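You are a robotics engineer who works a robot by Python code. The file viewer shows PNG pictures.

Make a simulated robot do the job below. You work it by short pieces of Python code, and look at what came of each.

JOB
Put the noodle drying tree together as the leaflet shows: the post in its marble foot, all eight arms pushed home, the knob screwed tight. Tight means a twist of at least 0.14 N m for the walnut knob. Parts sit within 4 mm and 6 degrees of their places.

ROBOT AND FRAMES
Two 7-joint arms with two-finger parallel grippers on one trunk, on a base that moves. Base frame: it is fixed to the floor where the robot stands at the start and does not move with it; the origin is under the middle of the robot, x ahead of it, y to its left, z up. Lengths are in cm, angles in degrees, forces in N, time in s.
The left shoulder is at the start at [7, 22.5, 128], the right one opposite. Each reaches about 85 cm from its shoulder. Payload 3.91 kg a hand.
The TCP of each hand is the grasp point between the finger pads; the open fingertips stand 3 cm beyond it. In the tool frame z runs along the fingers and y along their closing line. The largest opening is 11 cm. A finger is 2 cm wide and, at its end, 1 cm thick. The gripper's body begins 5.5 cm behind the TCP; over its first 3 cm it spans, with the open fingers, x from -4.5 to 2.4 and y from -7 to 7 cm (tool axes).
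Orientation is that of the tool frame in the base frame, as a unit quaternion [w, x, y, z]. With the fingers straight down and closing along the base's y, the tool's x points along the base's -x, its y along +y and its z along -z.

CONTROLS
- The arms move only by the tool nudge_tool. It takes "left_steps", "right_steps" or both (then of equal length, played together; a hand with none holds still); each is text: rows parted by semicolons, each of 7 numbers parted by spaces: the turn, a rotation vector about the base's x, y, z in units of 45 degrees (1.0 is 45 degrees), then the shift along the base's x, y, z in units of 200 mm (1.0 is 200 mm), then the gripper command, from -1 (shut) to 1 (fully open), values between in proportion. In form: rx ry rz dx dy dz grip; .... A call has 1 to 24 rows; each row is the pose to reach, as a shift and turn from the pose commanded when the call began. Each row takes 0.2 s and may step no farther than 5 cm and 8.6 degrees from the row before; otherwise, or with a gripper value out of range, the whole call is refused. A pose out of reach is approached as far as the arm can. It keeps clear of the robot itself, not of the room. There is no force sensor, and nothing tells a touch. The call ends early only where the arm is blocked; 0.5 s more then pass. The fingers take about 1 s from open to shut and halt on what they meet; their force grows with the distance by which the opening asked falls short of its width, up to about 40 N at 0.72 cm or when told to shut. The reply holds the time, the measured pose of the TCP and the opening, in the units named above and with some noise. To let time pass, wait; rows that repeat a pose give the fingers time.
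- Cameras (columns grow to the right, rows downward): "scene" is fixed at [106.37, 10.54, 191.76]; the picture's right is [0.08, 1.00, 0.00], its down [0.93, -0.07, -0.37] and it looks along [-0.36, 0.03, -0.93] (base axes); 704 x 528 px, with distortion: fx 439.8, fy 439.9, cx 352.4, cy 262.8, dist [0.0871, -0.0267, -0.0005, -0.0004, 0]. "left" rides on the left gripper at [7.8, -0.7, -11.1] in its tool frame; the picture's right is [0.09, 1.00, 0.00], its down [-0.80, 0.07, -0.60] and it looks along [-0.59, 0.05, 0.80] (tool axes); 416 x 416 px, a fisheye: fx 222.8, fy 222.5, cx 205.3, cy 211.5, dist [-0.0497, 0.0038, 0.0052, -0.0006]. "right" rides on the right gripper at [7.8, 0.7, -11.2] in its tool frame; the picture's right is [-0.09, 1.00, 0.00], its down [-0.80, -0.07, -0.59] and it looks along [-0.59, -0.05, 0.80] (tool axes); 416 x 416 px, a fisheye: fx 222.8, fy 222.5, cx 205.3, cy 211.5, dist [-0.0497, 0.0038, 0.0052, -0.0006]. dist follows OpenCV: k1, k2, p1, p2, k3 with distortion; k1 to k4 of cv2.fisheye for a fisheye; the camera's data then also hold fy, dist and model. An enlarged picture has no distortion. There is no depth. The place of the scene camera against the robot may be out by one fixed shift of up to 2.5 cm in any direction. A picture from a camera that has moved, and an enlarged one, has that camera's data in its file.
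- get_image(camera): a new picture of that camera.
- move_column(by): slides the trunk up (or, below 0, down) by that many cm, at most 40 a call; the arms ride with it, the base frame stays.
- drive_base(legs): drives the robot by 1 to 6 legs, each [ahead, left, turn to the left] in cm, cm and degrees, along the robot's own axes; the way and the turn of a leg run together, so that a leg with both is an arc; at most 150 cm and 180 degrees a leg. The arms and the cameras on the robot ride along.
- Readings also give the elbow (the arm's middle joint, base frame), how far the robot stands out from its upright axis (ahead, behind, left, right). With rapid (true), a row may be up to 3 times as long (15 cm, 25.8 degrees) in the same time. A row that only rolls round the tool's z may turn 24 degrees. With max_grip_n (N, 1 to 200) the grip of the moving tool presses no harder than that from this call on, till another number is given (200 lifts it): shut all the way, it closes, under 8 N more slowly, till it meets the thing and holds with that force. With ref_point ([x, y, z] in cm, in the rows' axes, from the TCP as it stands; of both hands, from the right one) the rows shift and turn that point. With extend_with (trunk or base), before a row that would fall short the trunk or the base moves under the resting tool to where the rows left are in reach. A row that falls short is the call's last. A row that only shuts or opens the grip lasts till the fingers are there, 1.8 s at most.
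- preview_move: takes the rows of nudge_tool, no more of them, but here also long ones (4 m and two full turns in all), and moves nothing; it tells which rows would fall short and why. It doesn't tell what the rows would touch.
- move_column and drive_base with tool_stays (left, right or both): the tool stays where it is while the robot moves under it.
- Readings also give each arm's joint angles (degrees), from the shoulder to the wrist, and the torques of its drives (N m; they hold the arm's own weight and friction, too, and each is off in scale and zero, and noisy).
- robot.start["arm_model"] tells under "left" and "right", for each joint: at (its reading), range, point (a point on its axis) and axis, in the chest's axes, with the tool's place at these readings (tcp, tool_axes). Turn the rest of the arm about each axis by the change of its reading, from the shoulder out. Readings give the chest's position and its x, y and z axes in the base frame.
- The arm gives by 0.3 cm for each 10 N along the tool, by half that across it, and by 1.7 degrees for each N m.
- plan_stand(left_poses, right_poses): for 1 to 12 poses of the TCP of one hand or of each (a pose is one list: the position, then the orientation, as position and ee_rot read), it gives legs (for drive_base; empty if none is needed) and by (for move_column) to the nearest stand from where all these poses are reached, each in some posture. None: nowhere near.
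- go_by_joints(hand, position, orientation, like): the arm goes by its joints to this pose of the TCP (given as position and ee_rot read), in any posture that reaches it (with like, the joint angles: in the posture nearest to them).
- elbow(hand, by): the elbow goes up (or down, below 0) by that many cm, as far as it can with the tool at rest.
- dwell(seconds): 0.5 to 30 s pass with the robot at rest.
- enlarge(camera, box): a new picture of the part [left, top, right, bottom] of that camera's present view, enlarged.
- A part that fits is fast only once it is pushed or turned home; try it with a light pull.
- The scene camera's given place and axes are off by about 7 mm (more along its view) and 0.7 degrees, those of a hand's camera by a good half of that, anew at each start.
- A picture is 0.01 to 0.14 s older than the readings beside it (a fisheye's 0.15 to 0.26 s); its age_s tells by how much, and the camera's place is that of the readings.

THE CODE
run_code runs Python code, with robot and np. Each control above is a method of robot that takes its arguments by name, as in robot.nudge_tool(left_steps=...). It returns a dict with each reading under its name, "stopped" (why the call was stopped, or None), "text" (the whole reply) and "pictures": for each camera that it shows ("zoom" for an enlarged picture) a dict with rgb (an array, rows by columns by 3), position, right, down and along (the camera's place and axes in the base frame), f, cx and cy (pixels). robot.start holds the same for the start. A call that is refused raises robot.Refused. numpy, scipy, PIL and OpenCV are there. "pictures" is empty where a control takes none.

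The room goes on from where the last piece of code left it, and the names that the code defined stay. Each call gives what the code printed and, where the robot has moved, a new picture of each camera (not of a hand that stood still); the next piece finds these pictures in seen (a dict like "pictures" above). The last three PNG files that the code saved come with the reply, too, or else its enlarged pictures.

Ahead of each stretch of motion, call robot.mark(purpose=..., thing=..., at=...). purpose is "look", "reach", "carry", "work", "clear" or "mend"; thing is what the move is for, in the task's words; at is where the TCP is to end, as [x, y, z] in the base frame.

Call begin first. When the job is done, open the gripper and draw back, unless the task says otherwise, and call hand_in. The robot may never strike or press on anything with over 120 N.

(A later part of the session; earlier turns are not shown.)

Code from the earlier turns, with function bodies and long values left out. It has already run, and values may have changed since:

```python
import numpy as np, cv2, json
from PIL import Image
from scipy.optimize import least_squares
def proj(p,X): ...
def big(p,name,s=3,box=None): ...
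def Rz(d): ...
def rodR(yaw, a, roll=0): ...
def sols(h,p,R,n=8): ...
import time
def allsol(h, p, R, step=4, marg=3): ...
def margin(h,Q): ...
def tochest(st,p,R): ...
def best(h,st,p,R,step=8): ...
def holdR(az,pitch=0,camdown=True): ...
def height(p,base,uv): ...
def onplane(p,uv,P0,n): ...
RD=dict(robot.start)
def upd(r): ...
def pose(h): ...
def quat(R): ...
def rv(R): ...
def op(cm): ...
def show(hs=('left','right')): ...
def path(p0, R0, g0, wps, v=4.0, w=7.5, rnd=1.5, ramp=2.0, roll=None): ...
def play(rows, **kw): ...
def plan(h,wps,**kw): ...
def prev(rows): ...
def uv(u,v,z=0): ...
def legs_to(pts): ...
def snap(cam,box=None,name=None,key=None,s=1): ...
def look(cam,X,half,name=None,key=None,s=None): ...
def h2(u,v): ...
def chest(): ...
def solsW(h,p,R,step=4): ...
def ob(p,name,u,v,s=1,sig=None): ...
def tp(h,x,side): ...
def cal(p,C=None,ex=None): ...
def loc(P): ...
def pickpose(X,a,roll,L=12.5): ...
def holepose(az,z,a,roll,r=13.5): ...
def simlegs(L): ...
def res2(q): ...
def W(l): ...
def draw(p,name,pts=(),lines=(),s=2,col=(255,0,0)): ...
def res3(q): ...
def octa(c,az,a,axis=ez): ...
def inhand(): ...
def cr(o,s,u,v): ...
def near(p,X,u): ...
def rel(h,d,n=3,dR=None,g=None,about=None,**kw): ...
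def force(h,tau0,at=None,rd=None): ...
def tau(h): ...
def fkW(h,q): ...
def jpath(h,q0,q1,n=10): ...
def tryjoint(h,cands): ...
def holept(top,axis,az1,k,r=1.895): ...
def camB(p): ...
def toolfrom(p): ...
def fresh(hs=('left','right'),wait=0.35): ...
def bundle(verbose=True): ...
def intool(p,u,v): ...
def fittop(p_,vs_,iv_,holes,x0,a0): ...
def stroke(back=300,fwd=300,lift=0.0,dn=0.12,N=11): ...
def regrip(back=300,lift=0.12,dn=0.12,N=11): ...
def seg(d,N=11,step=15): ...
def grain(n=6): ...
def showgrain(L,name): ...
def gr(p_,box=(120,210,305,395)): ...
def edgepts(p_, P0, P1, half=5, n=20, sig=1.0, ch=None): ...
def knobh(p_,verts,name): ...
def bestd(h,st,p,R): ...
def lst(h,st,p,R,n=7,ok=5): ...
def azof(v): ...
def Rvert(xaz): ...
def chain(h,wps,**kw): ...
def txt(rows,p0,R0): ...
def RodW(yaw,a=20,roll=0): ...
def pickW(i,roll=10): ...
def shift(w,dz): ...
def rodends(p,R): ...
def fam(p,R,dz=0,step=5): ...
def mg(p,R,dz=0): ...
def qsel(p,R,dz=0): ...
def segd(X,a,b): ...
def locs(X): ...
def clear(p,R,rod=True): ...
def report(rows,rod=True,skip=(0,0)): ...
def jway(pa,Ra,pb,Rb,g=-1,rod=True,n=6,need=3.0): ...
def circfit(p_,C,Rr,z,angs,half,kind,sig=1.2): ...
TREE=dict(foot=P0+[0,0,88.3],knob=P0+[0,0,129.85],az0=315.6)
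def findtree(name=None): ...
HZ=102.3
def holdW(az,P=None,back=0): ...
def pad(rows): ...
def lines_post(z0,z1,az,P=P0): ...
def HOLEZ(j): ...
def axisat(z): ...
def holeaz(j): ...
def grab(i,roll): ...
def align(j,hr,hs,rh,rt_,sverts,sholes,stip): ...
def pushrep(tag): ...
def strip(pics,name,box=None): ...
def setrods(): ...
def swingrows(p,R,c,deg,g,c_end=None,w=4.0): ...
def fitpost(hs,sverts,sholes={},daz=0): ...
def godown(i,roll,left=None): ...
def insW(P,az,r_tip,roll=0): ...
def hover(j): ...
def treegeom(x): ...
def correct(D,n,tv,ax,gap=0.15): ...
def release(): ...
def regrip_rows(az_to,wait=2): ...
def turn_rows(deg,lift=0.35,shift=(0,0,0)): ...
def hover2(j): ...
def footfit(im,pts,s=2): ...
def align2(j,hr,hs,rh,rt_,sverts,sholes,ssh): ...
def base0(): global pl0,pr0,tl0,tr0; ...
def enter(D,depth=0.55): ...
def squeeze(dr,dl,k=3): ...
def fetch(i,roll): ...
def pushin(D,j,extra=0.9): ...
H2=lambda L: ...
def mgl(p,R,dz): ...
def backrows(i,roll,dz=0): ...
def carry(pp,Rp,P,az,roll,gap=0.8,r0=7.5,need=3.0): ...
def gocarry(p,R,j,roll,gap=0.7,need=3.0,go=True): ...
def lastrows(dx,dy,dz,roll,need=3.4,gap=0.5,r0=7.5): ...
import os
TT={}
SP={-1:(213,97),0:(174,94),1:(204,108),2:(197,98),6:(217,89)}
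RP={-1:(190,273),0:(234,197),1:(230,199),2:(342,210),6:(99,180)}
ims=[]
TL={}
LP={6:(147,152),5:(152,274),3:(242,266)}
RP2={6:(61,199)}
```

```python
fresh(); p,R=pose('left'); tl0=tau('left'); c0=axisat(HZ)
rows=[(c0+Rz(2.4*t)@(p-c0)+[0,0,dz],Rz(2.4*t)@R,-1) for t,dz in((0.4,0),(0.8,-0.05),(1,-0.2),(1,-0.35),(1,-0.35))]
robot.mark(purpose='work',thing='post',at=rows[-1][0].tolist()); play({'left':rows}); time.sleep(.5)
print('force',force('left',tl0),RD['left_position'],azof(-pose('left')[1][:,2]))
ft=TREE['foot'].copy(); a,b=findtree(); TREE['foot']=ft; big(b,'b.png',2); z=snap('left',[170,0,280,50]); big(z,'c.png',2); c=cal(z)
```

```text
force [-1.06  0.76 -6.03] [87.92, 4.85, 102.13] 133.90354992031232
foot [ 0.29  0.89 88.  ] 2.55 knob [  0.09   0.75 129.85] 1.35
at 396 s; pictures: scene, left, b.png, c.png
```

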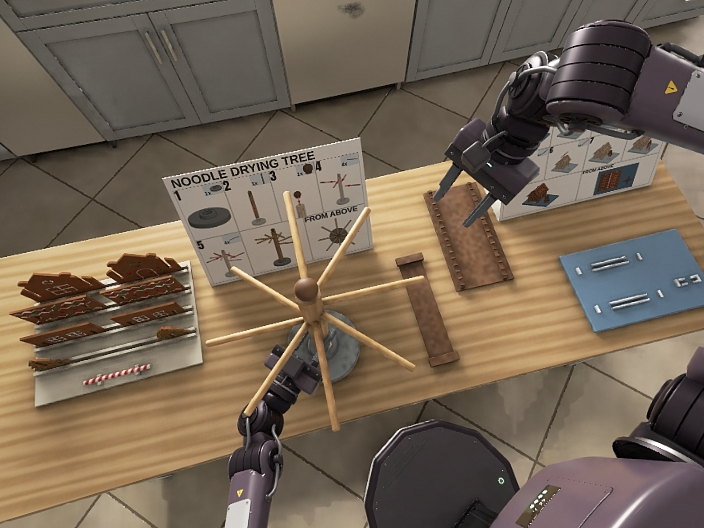

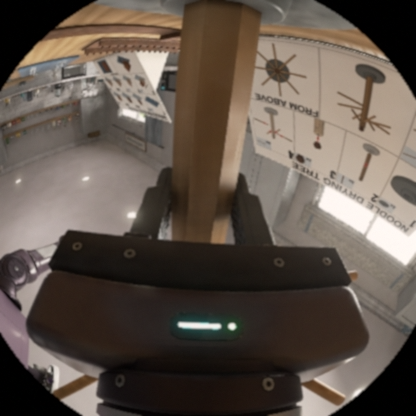

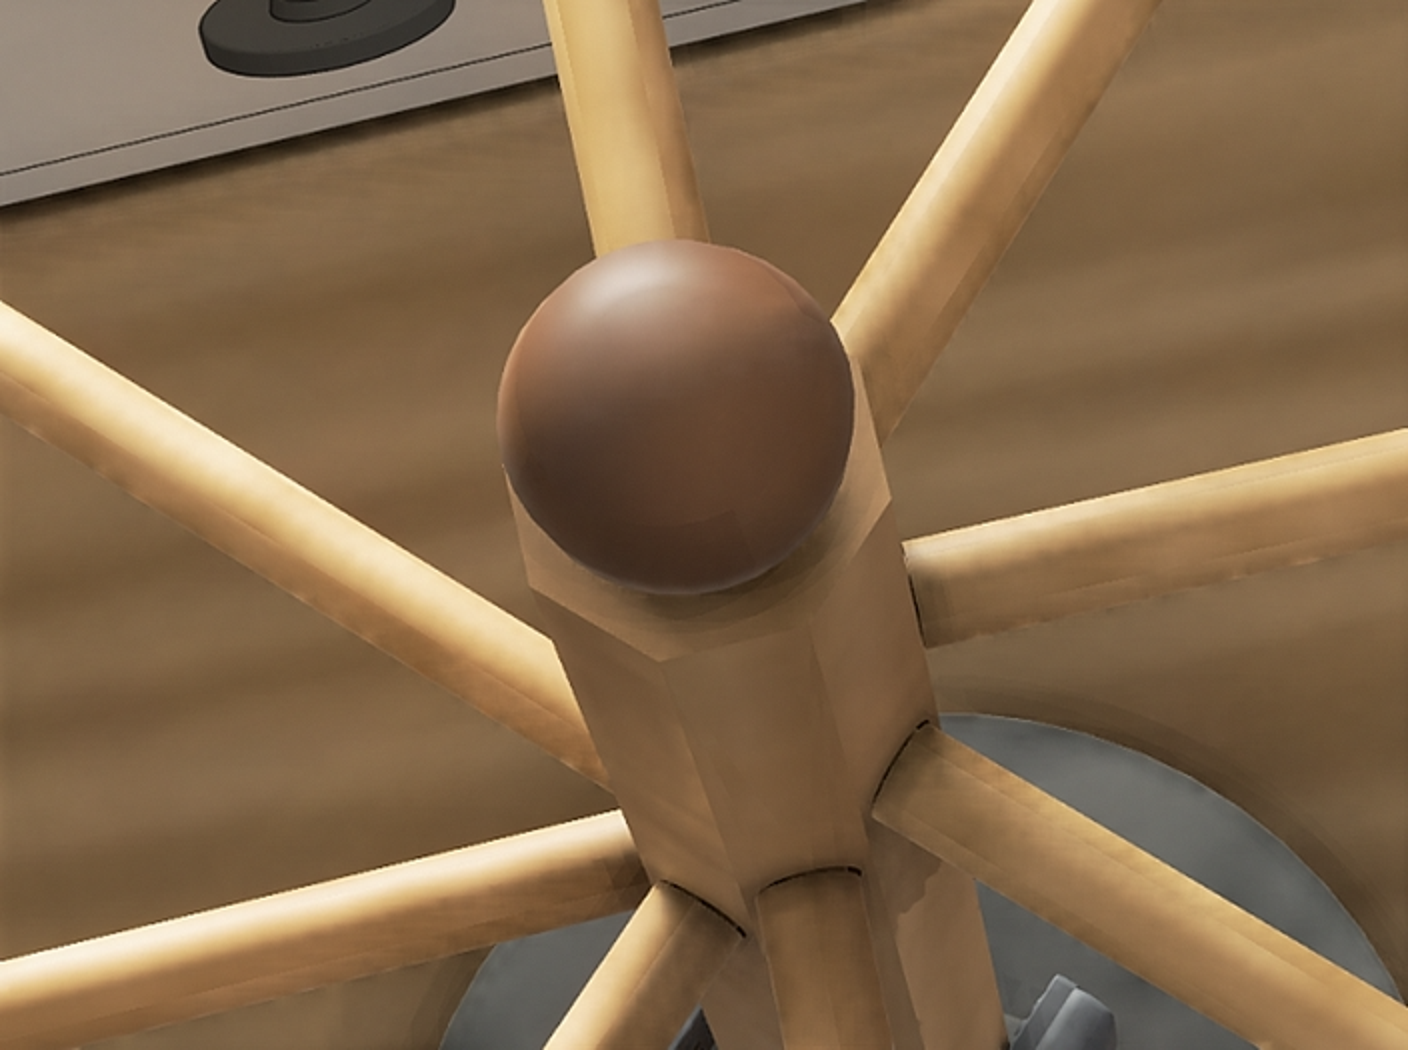

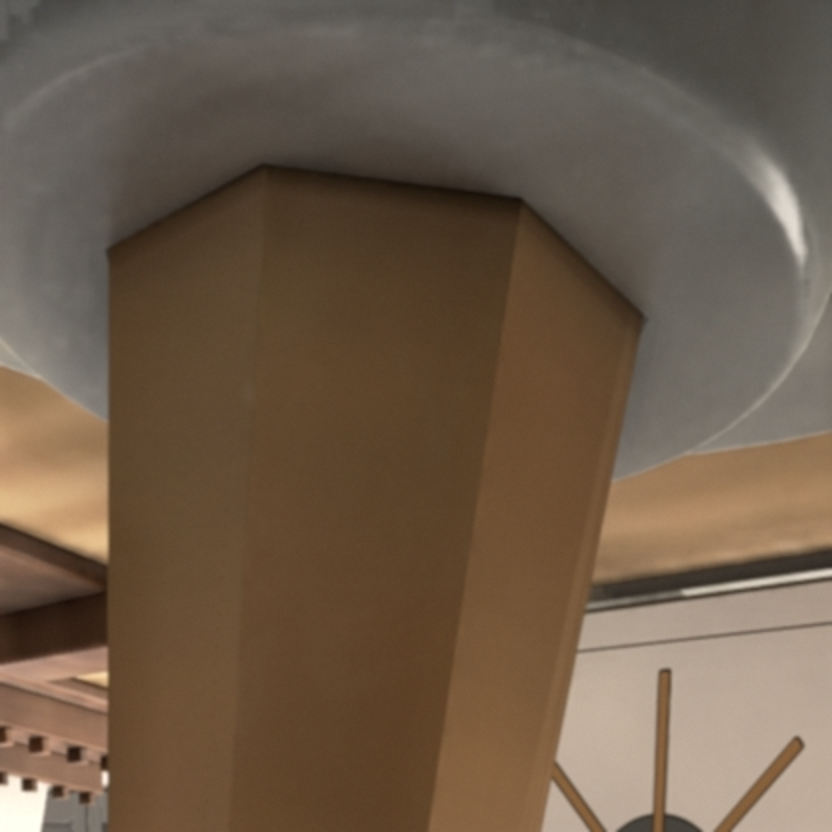

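```python
fresh(); rel('left',[0,0,-0.45],3); time.sleep(.6); print('force',force('left',tl0),RD['left_position'])
z=snap('left',[170,0,280,50]); big(z,'c.png',2)
```

```text
force [ -1.77   0.68 -16.36] [87.92, 4.83, 102.12]
at 396 s; pictures: scene, left, c.png
```

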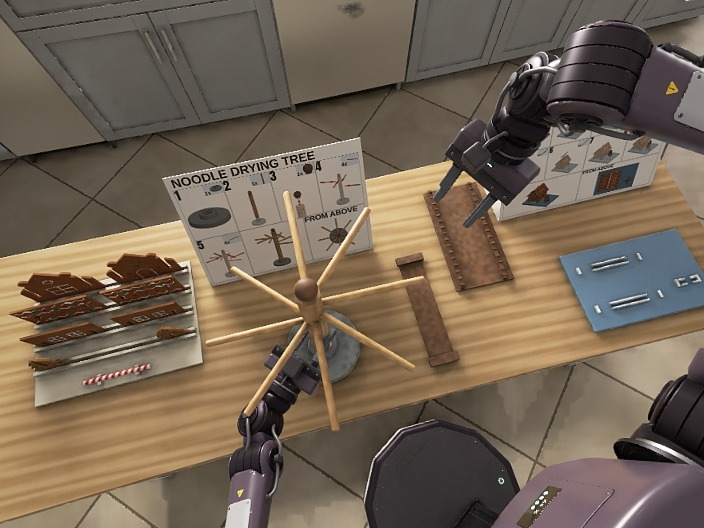

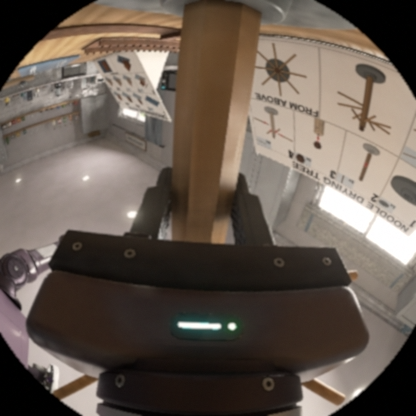

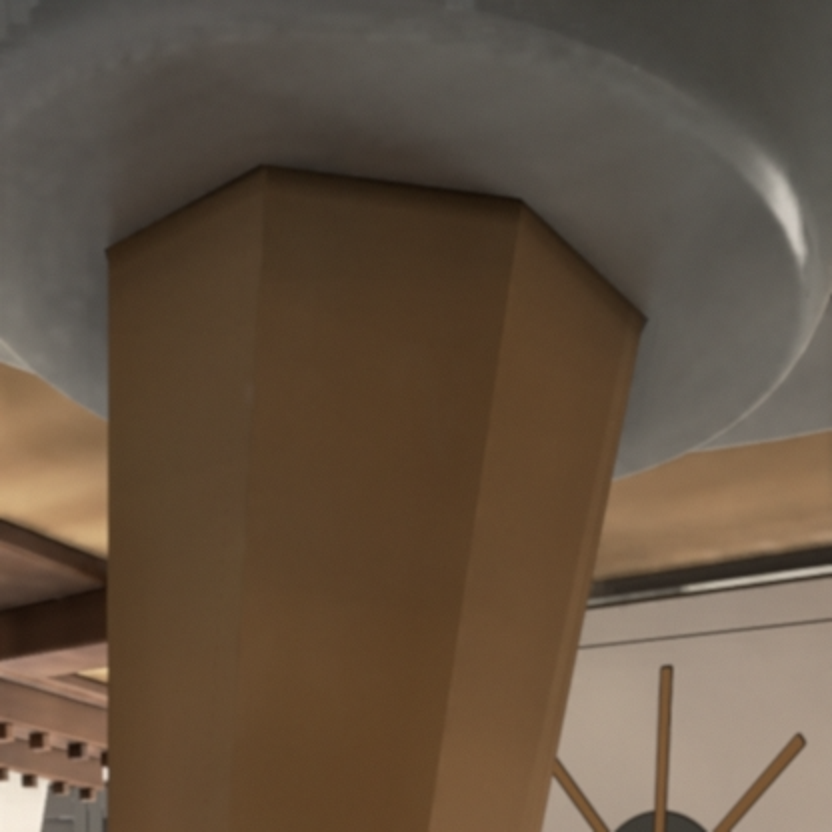

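```python
fresh(); p,R=pose('left'); q=p+[0,0,0.55]; out=-R[:,2]*[1,1,0]; out/=np.linalg.norm(out)
rows=[(p+[0,0,.3],R,-1),(q,R,-1),(q,R,op(7))]+[(q,R,op(7))]+path(q,R,op(7),[(q+out*5,R,op(7.5)),(q+out*25+[0,0,1],R,op(8))],v=2.5)
t=prev({'left':rows})['text']; print(t[:500])
if 'every row' in t:
    robot.mark(purpose='clear',thing='post',at=rows[-1][0].tolist()); play({'left':rows}); time.sleep(1.0)
    print(RD['left_position'],RD['left_opening'],RD['left_joint angles'])
    a,b=findtree('c.png'); big(b,'b.png',2); big(snap('left',[110,0,310,200]),'a.png',2)
```

```text
every row is in reach
every row is in reach
[108.15, -9.55, 103.13] 8.01 [40.8, 66.4, -84.1, 82.0, 16.3, 63.6, 61.3]
foot [ 0.25  0.91 88.  ] 1.94 knob [  0.16   0.89 129.85] 1.06
at 402 s; pictures: scene, left, c.png, b.png, a.png
```

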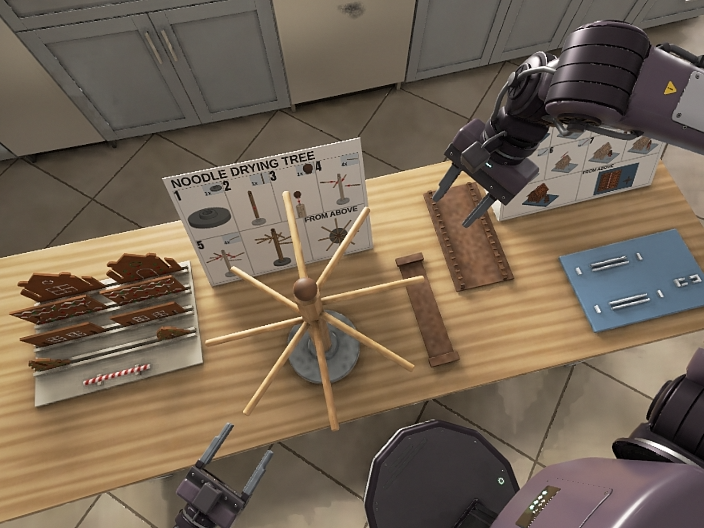

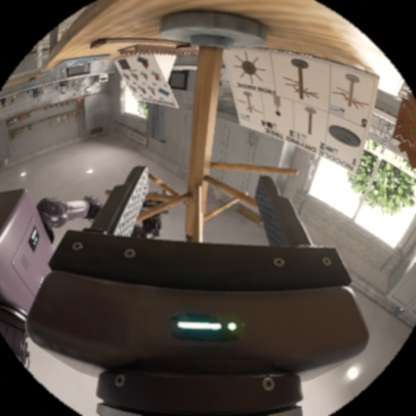

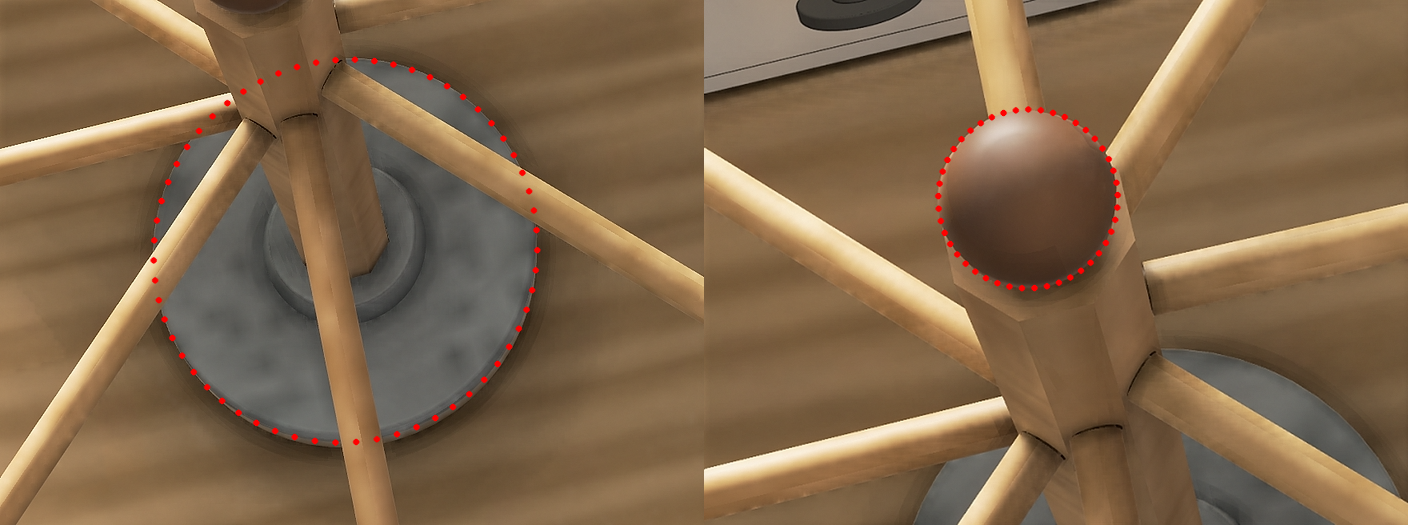

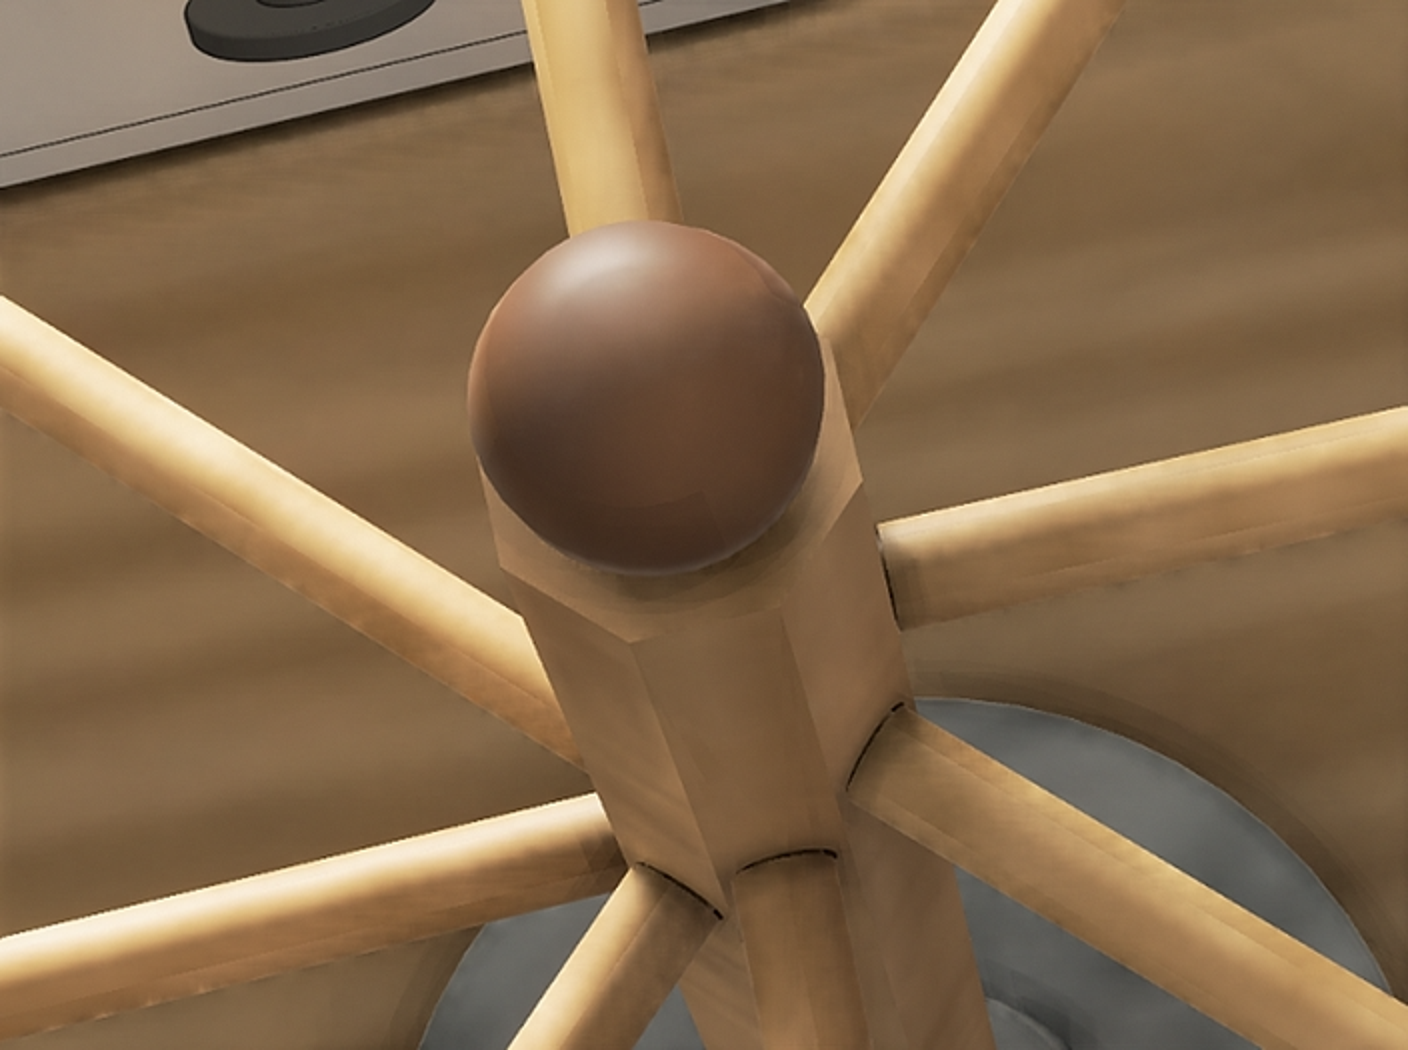

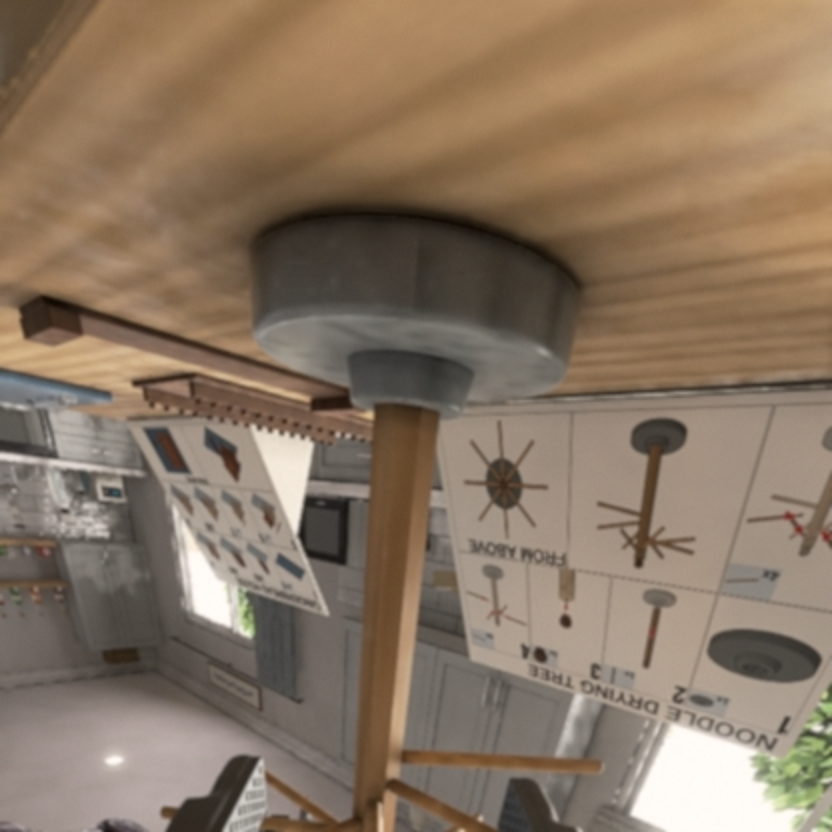

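```python
upd(robot.dwell(seconds=2))
s0=np.asarray(robot.start['pictures']['scene']['rgb']).astype(np.uint8); s1=np.asarray(robot.get_image(camera='scene')['pictures']['scene']['rgb']).astype(np.uint8)
Image.fromarray(np.hstack([s0,s1])).save('a.png')
i1=np.asarray(look('left',axisat(115),44)['rgb']); i2=np.asarray(snap('right',[200,0,280,40])['rgb'])
Image.fromarray(np.hstack([i1,i2]).astype(np.uint8)).resize((1664,832),Image.BICUBIC).save('b.png')
ims=[]
for j in range(-1,7):
    A=np.radians(190.2+holeaz(j)+1.3); e=np.array([np.cos(A),np.sin(A),0]); T=axisat(HOLEZ(j))+19.3*e-[0,0,.4]; im=look('scene',T,16); t_=np.cross([0,0,1],e)
    draw(im,'t.png',[T],[(T-.6*t_,T+.6*t_),(T,T-2*e)],s=1); ims.append(np.array(Image.open('t.png').resize((440,330))))
os.remove('t.png'); Image.fromarray(np.vstack([np.hstack(ims[:4]),np.hstack(ims[4:])])).save('c.png')
```

```text
at 404 s; pictures: scene, a.png, b.png, c.png
```

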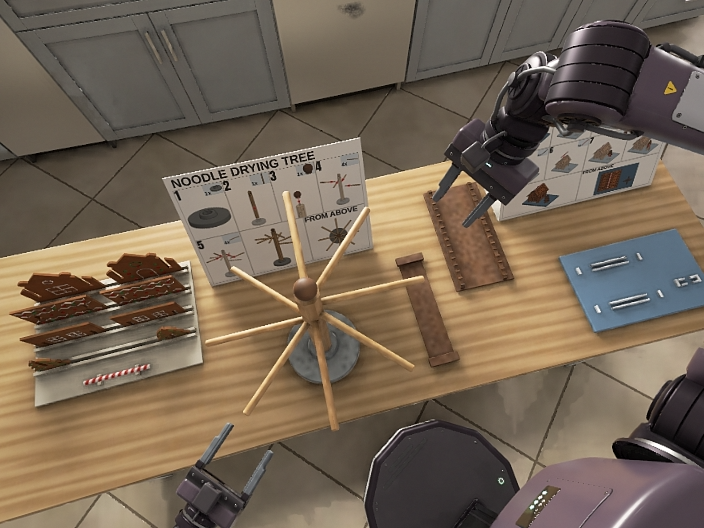

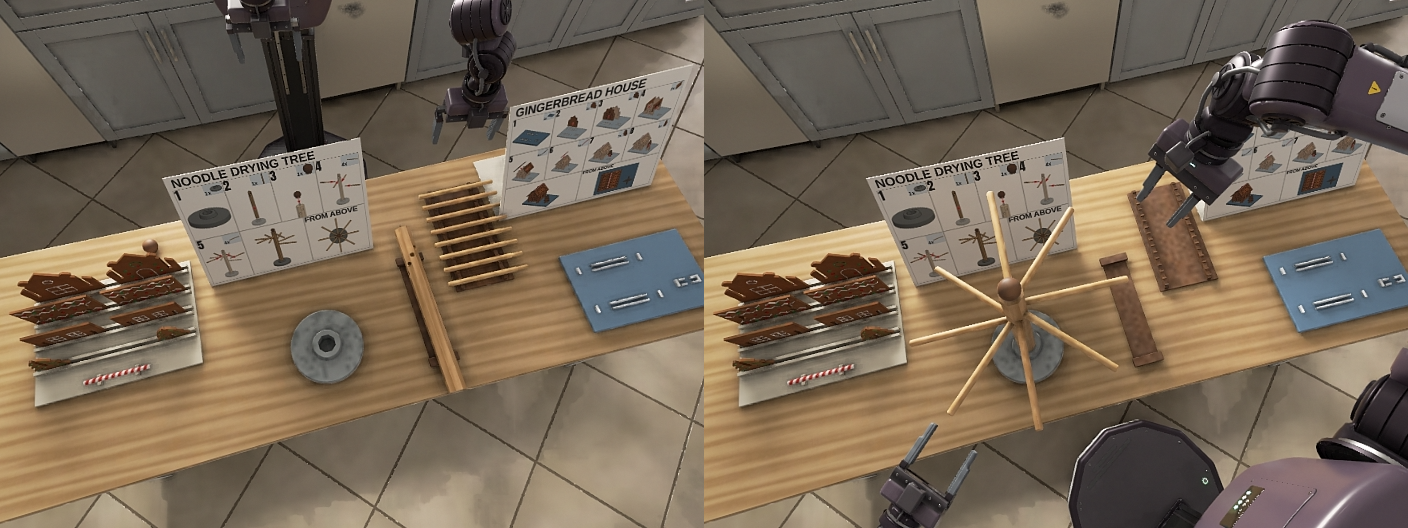

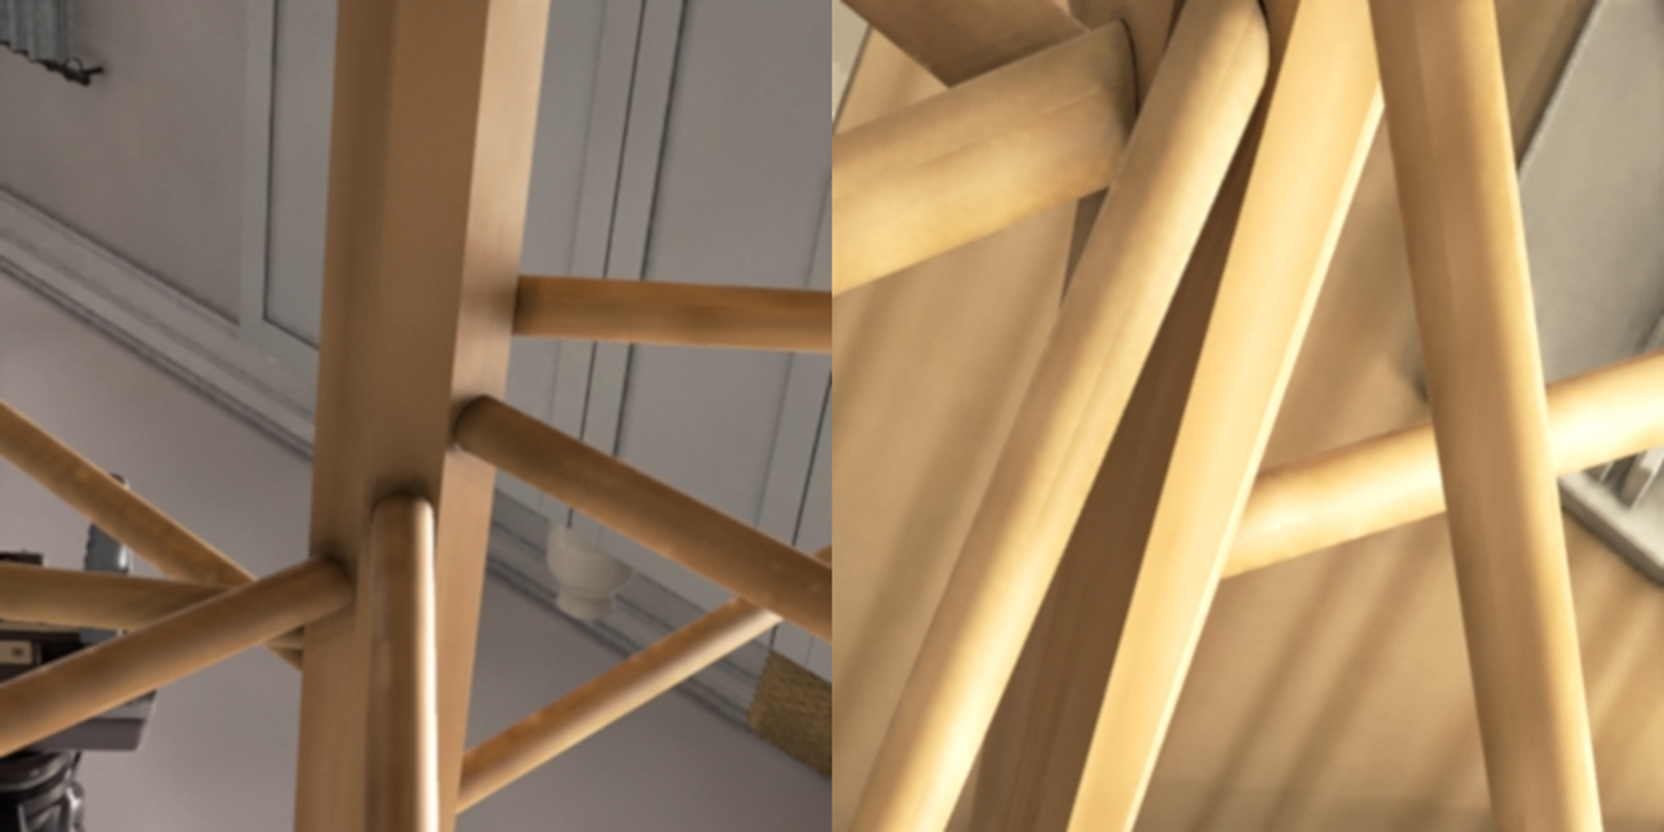

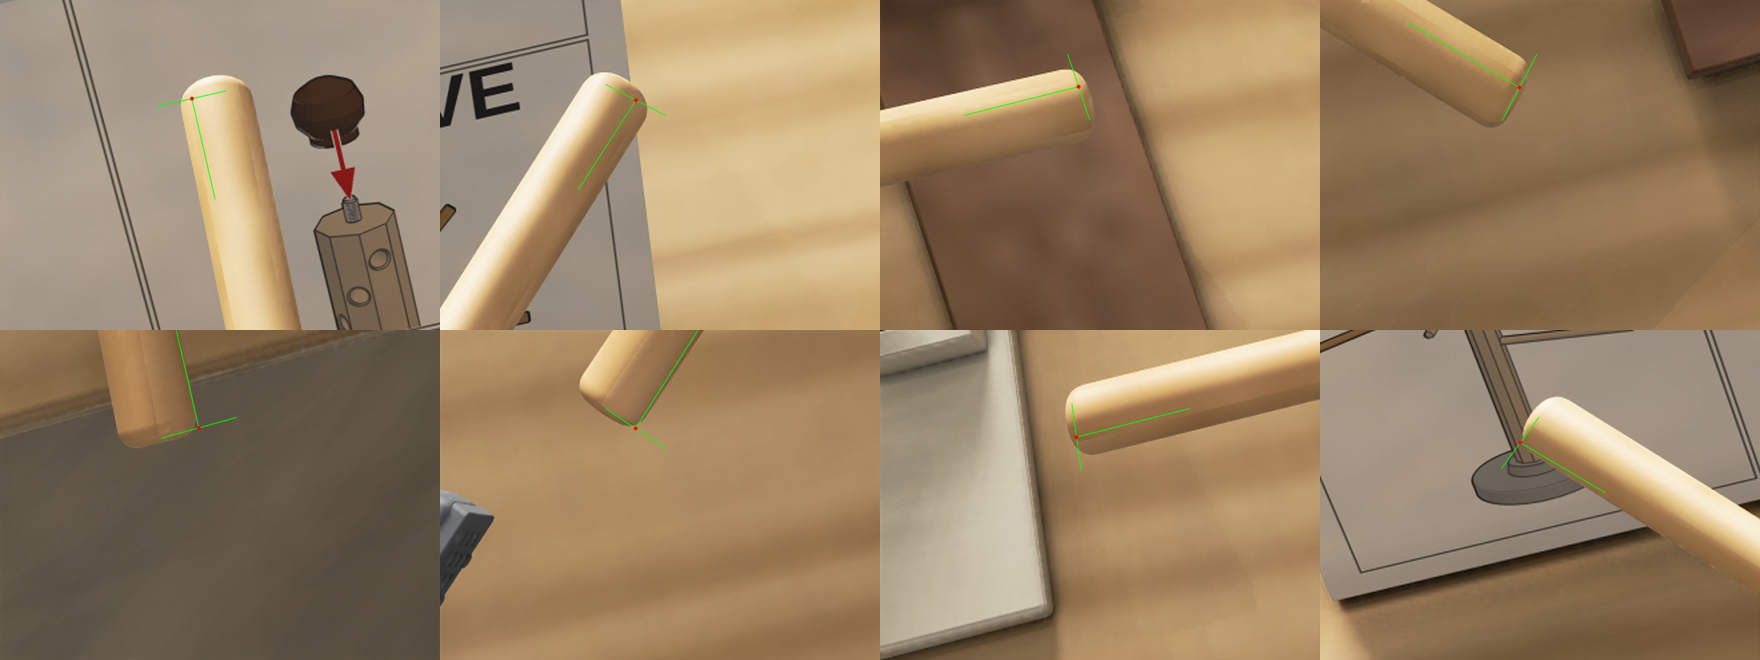

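Request:
hand_in()

```text
Handed in.
```

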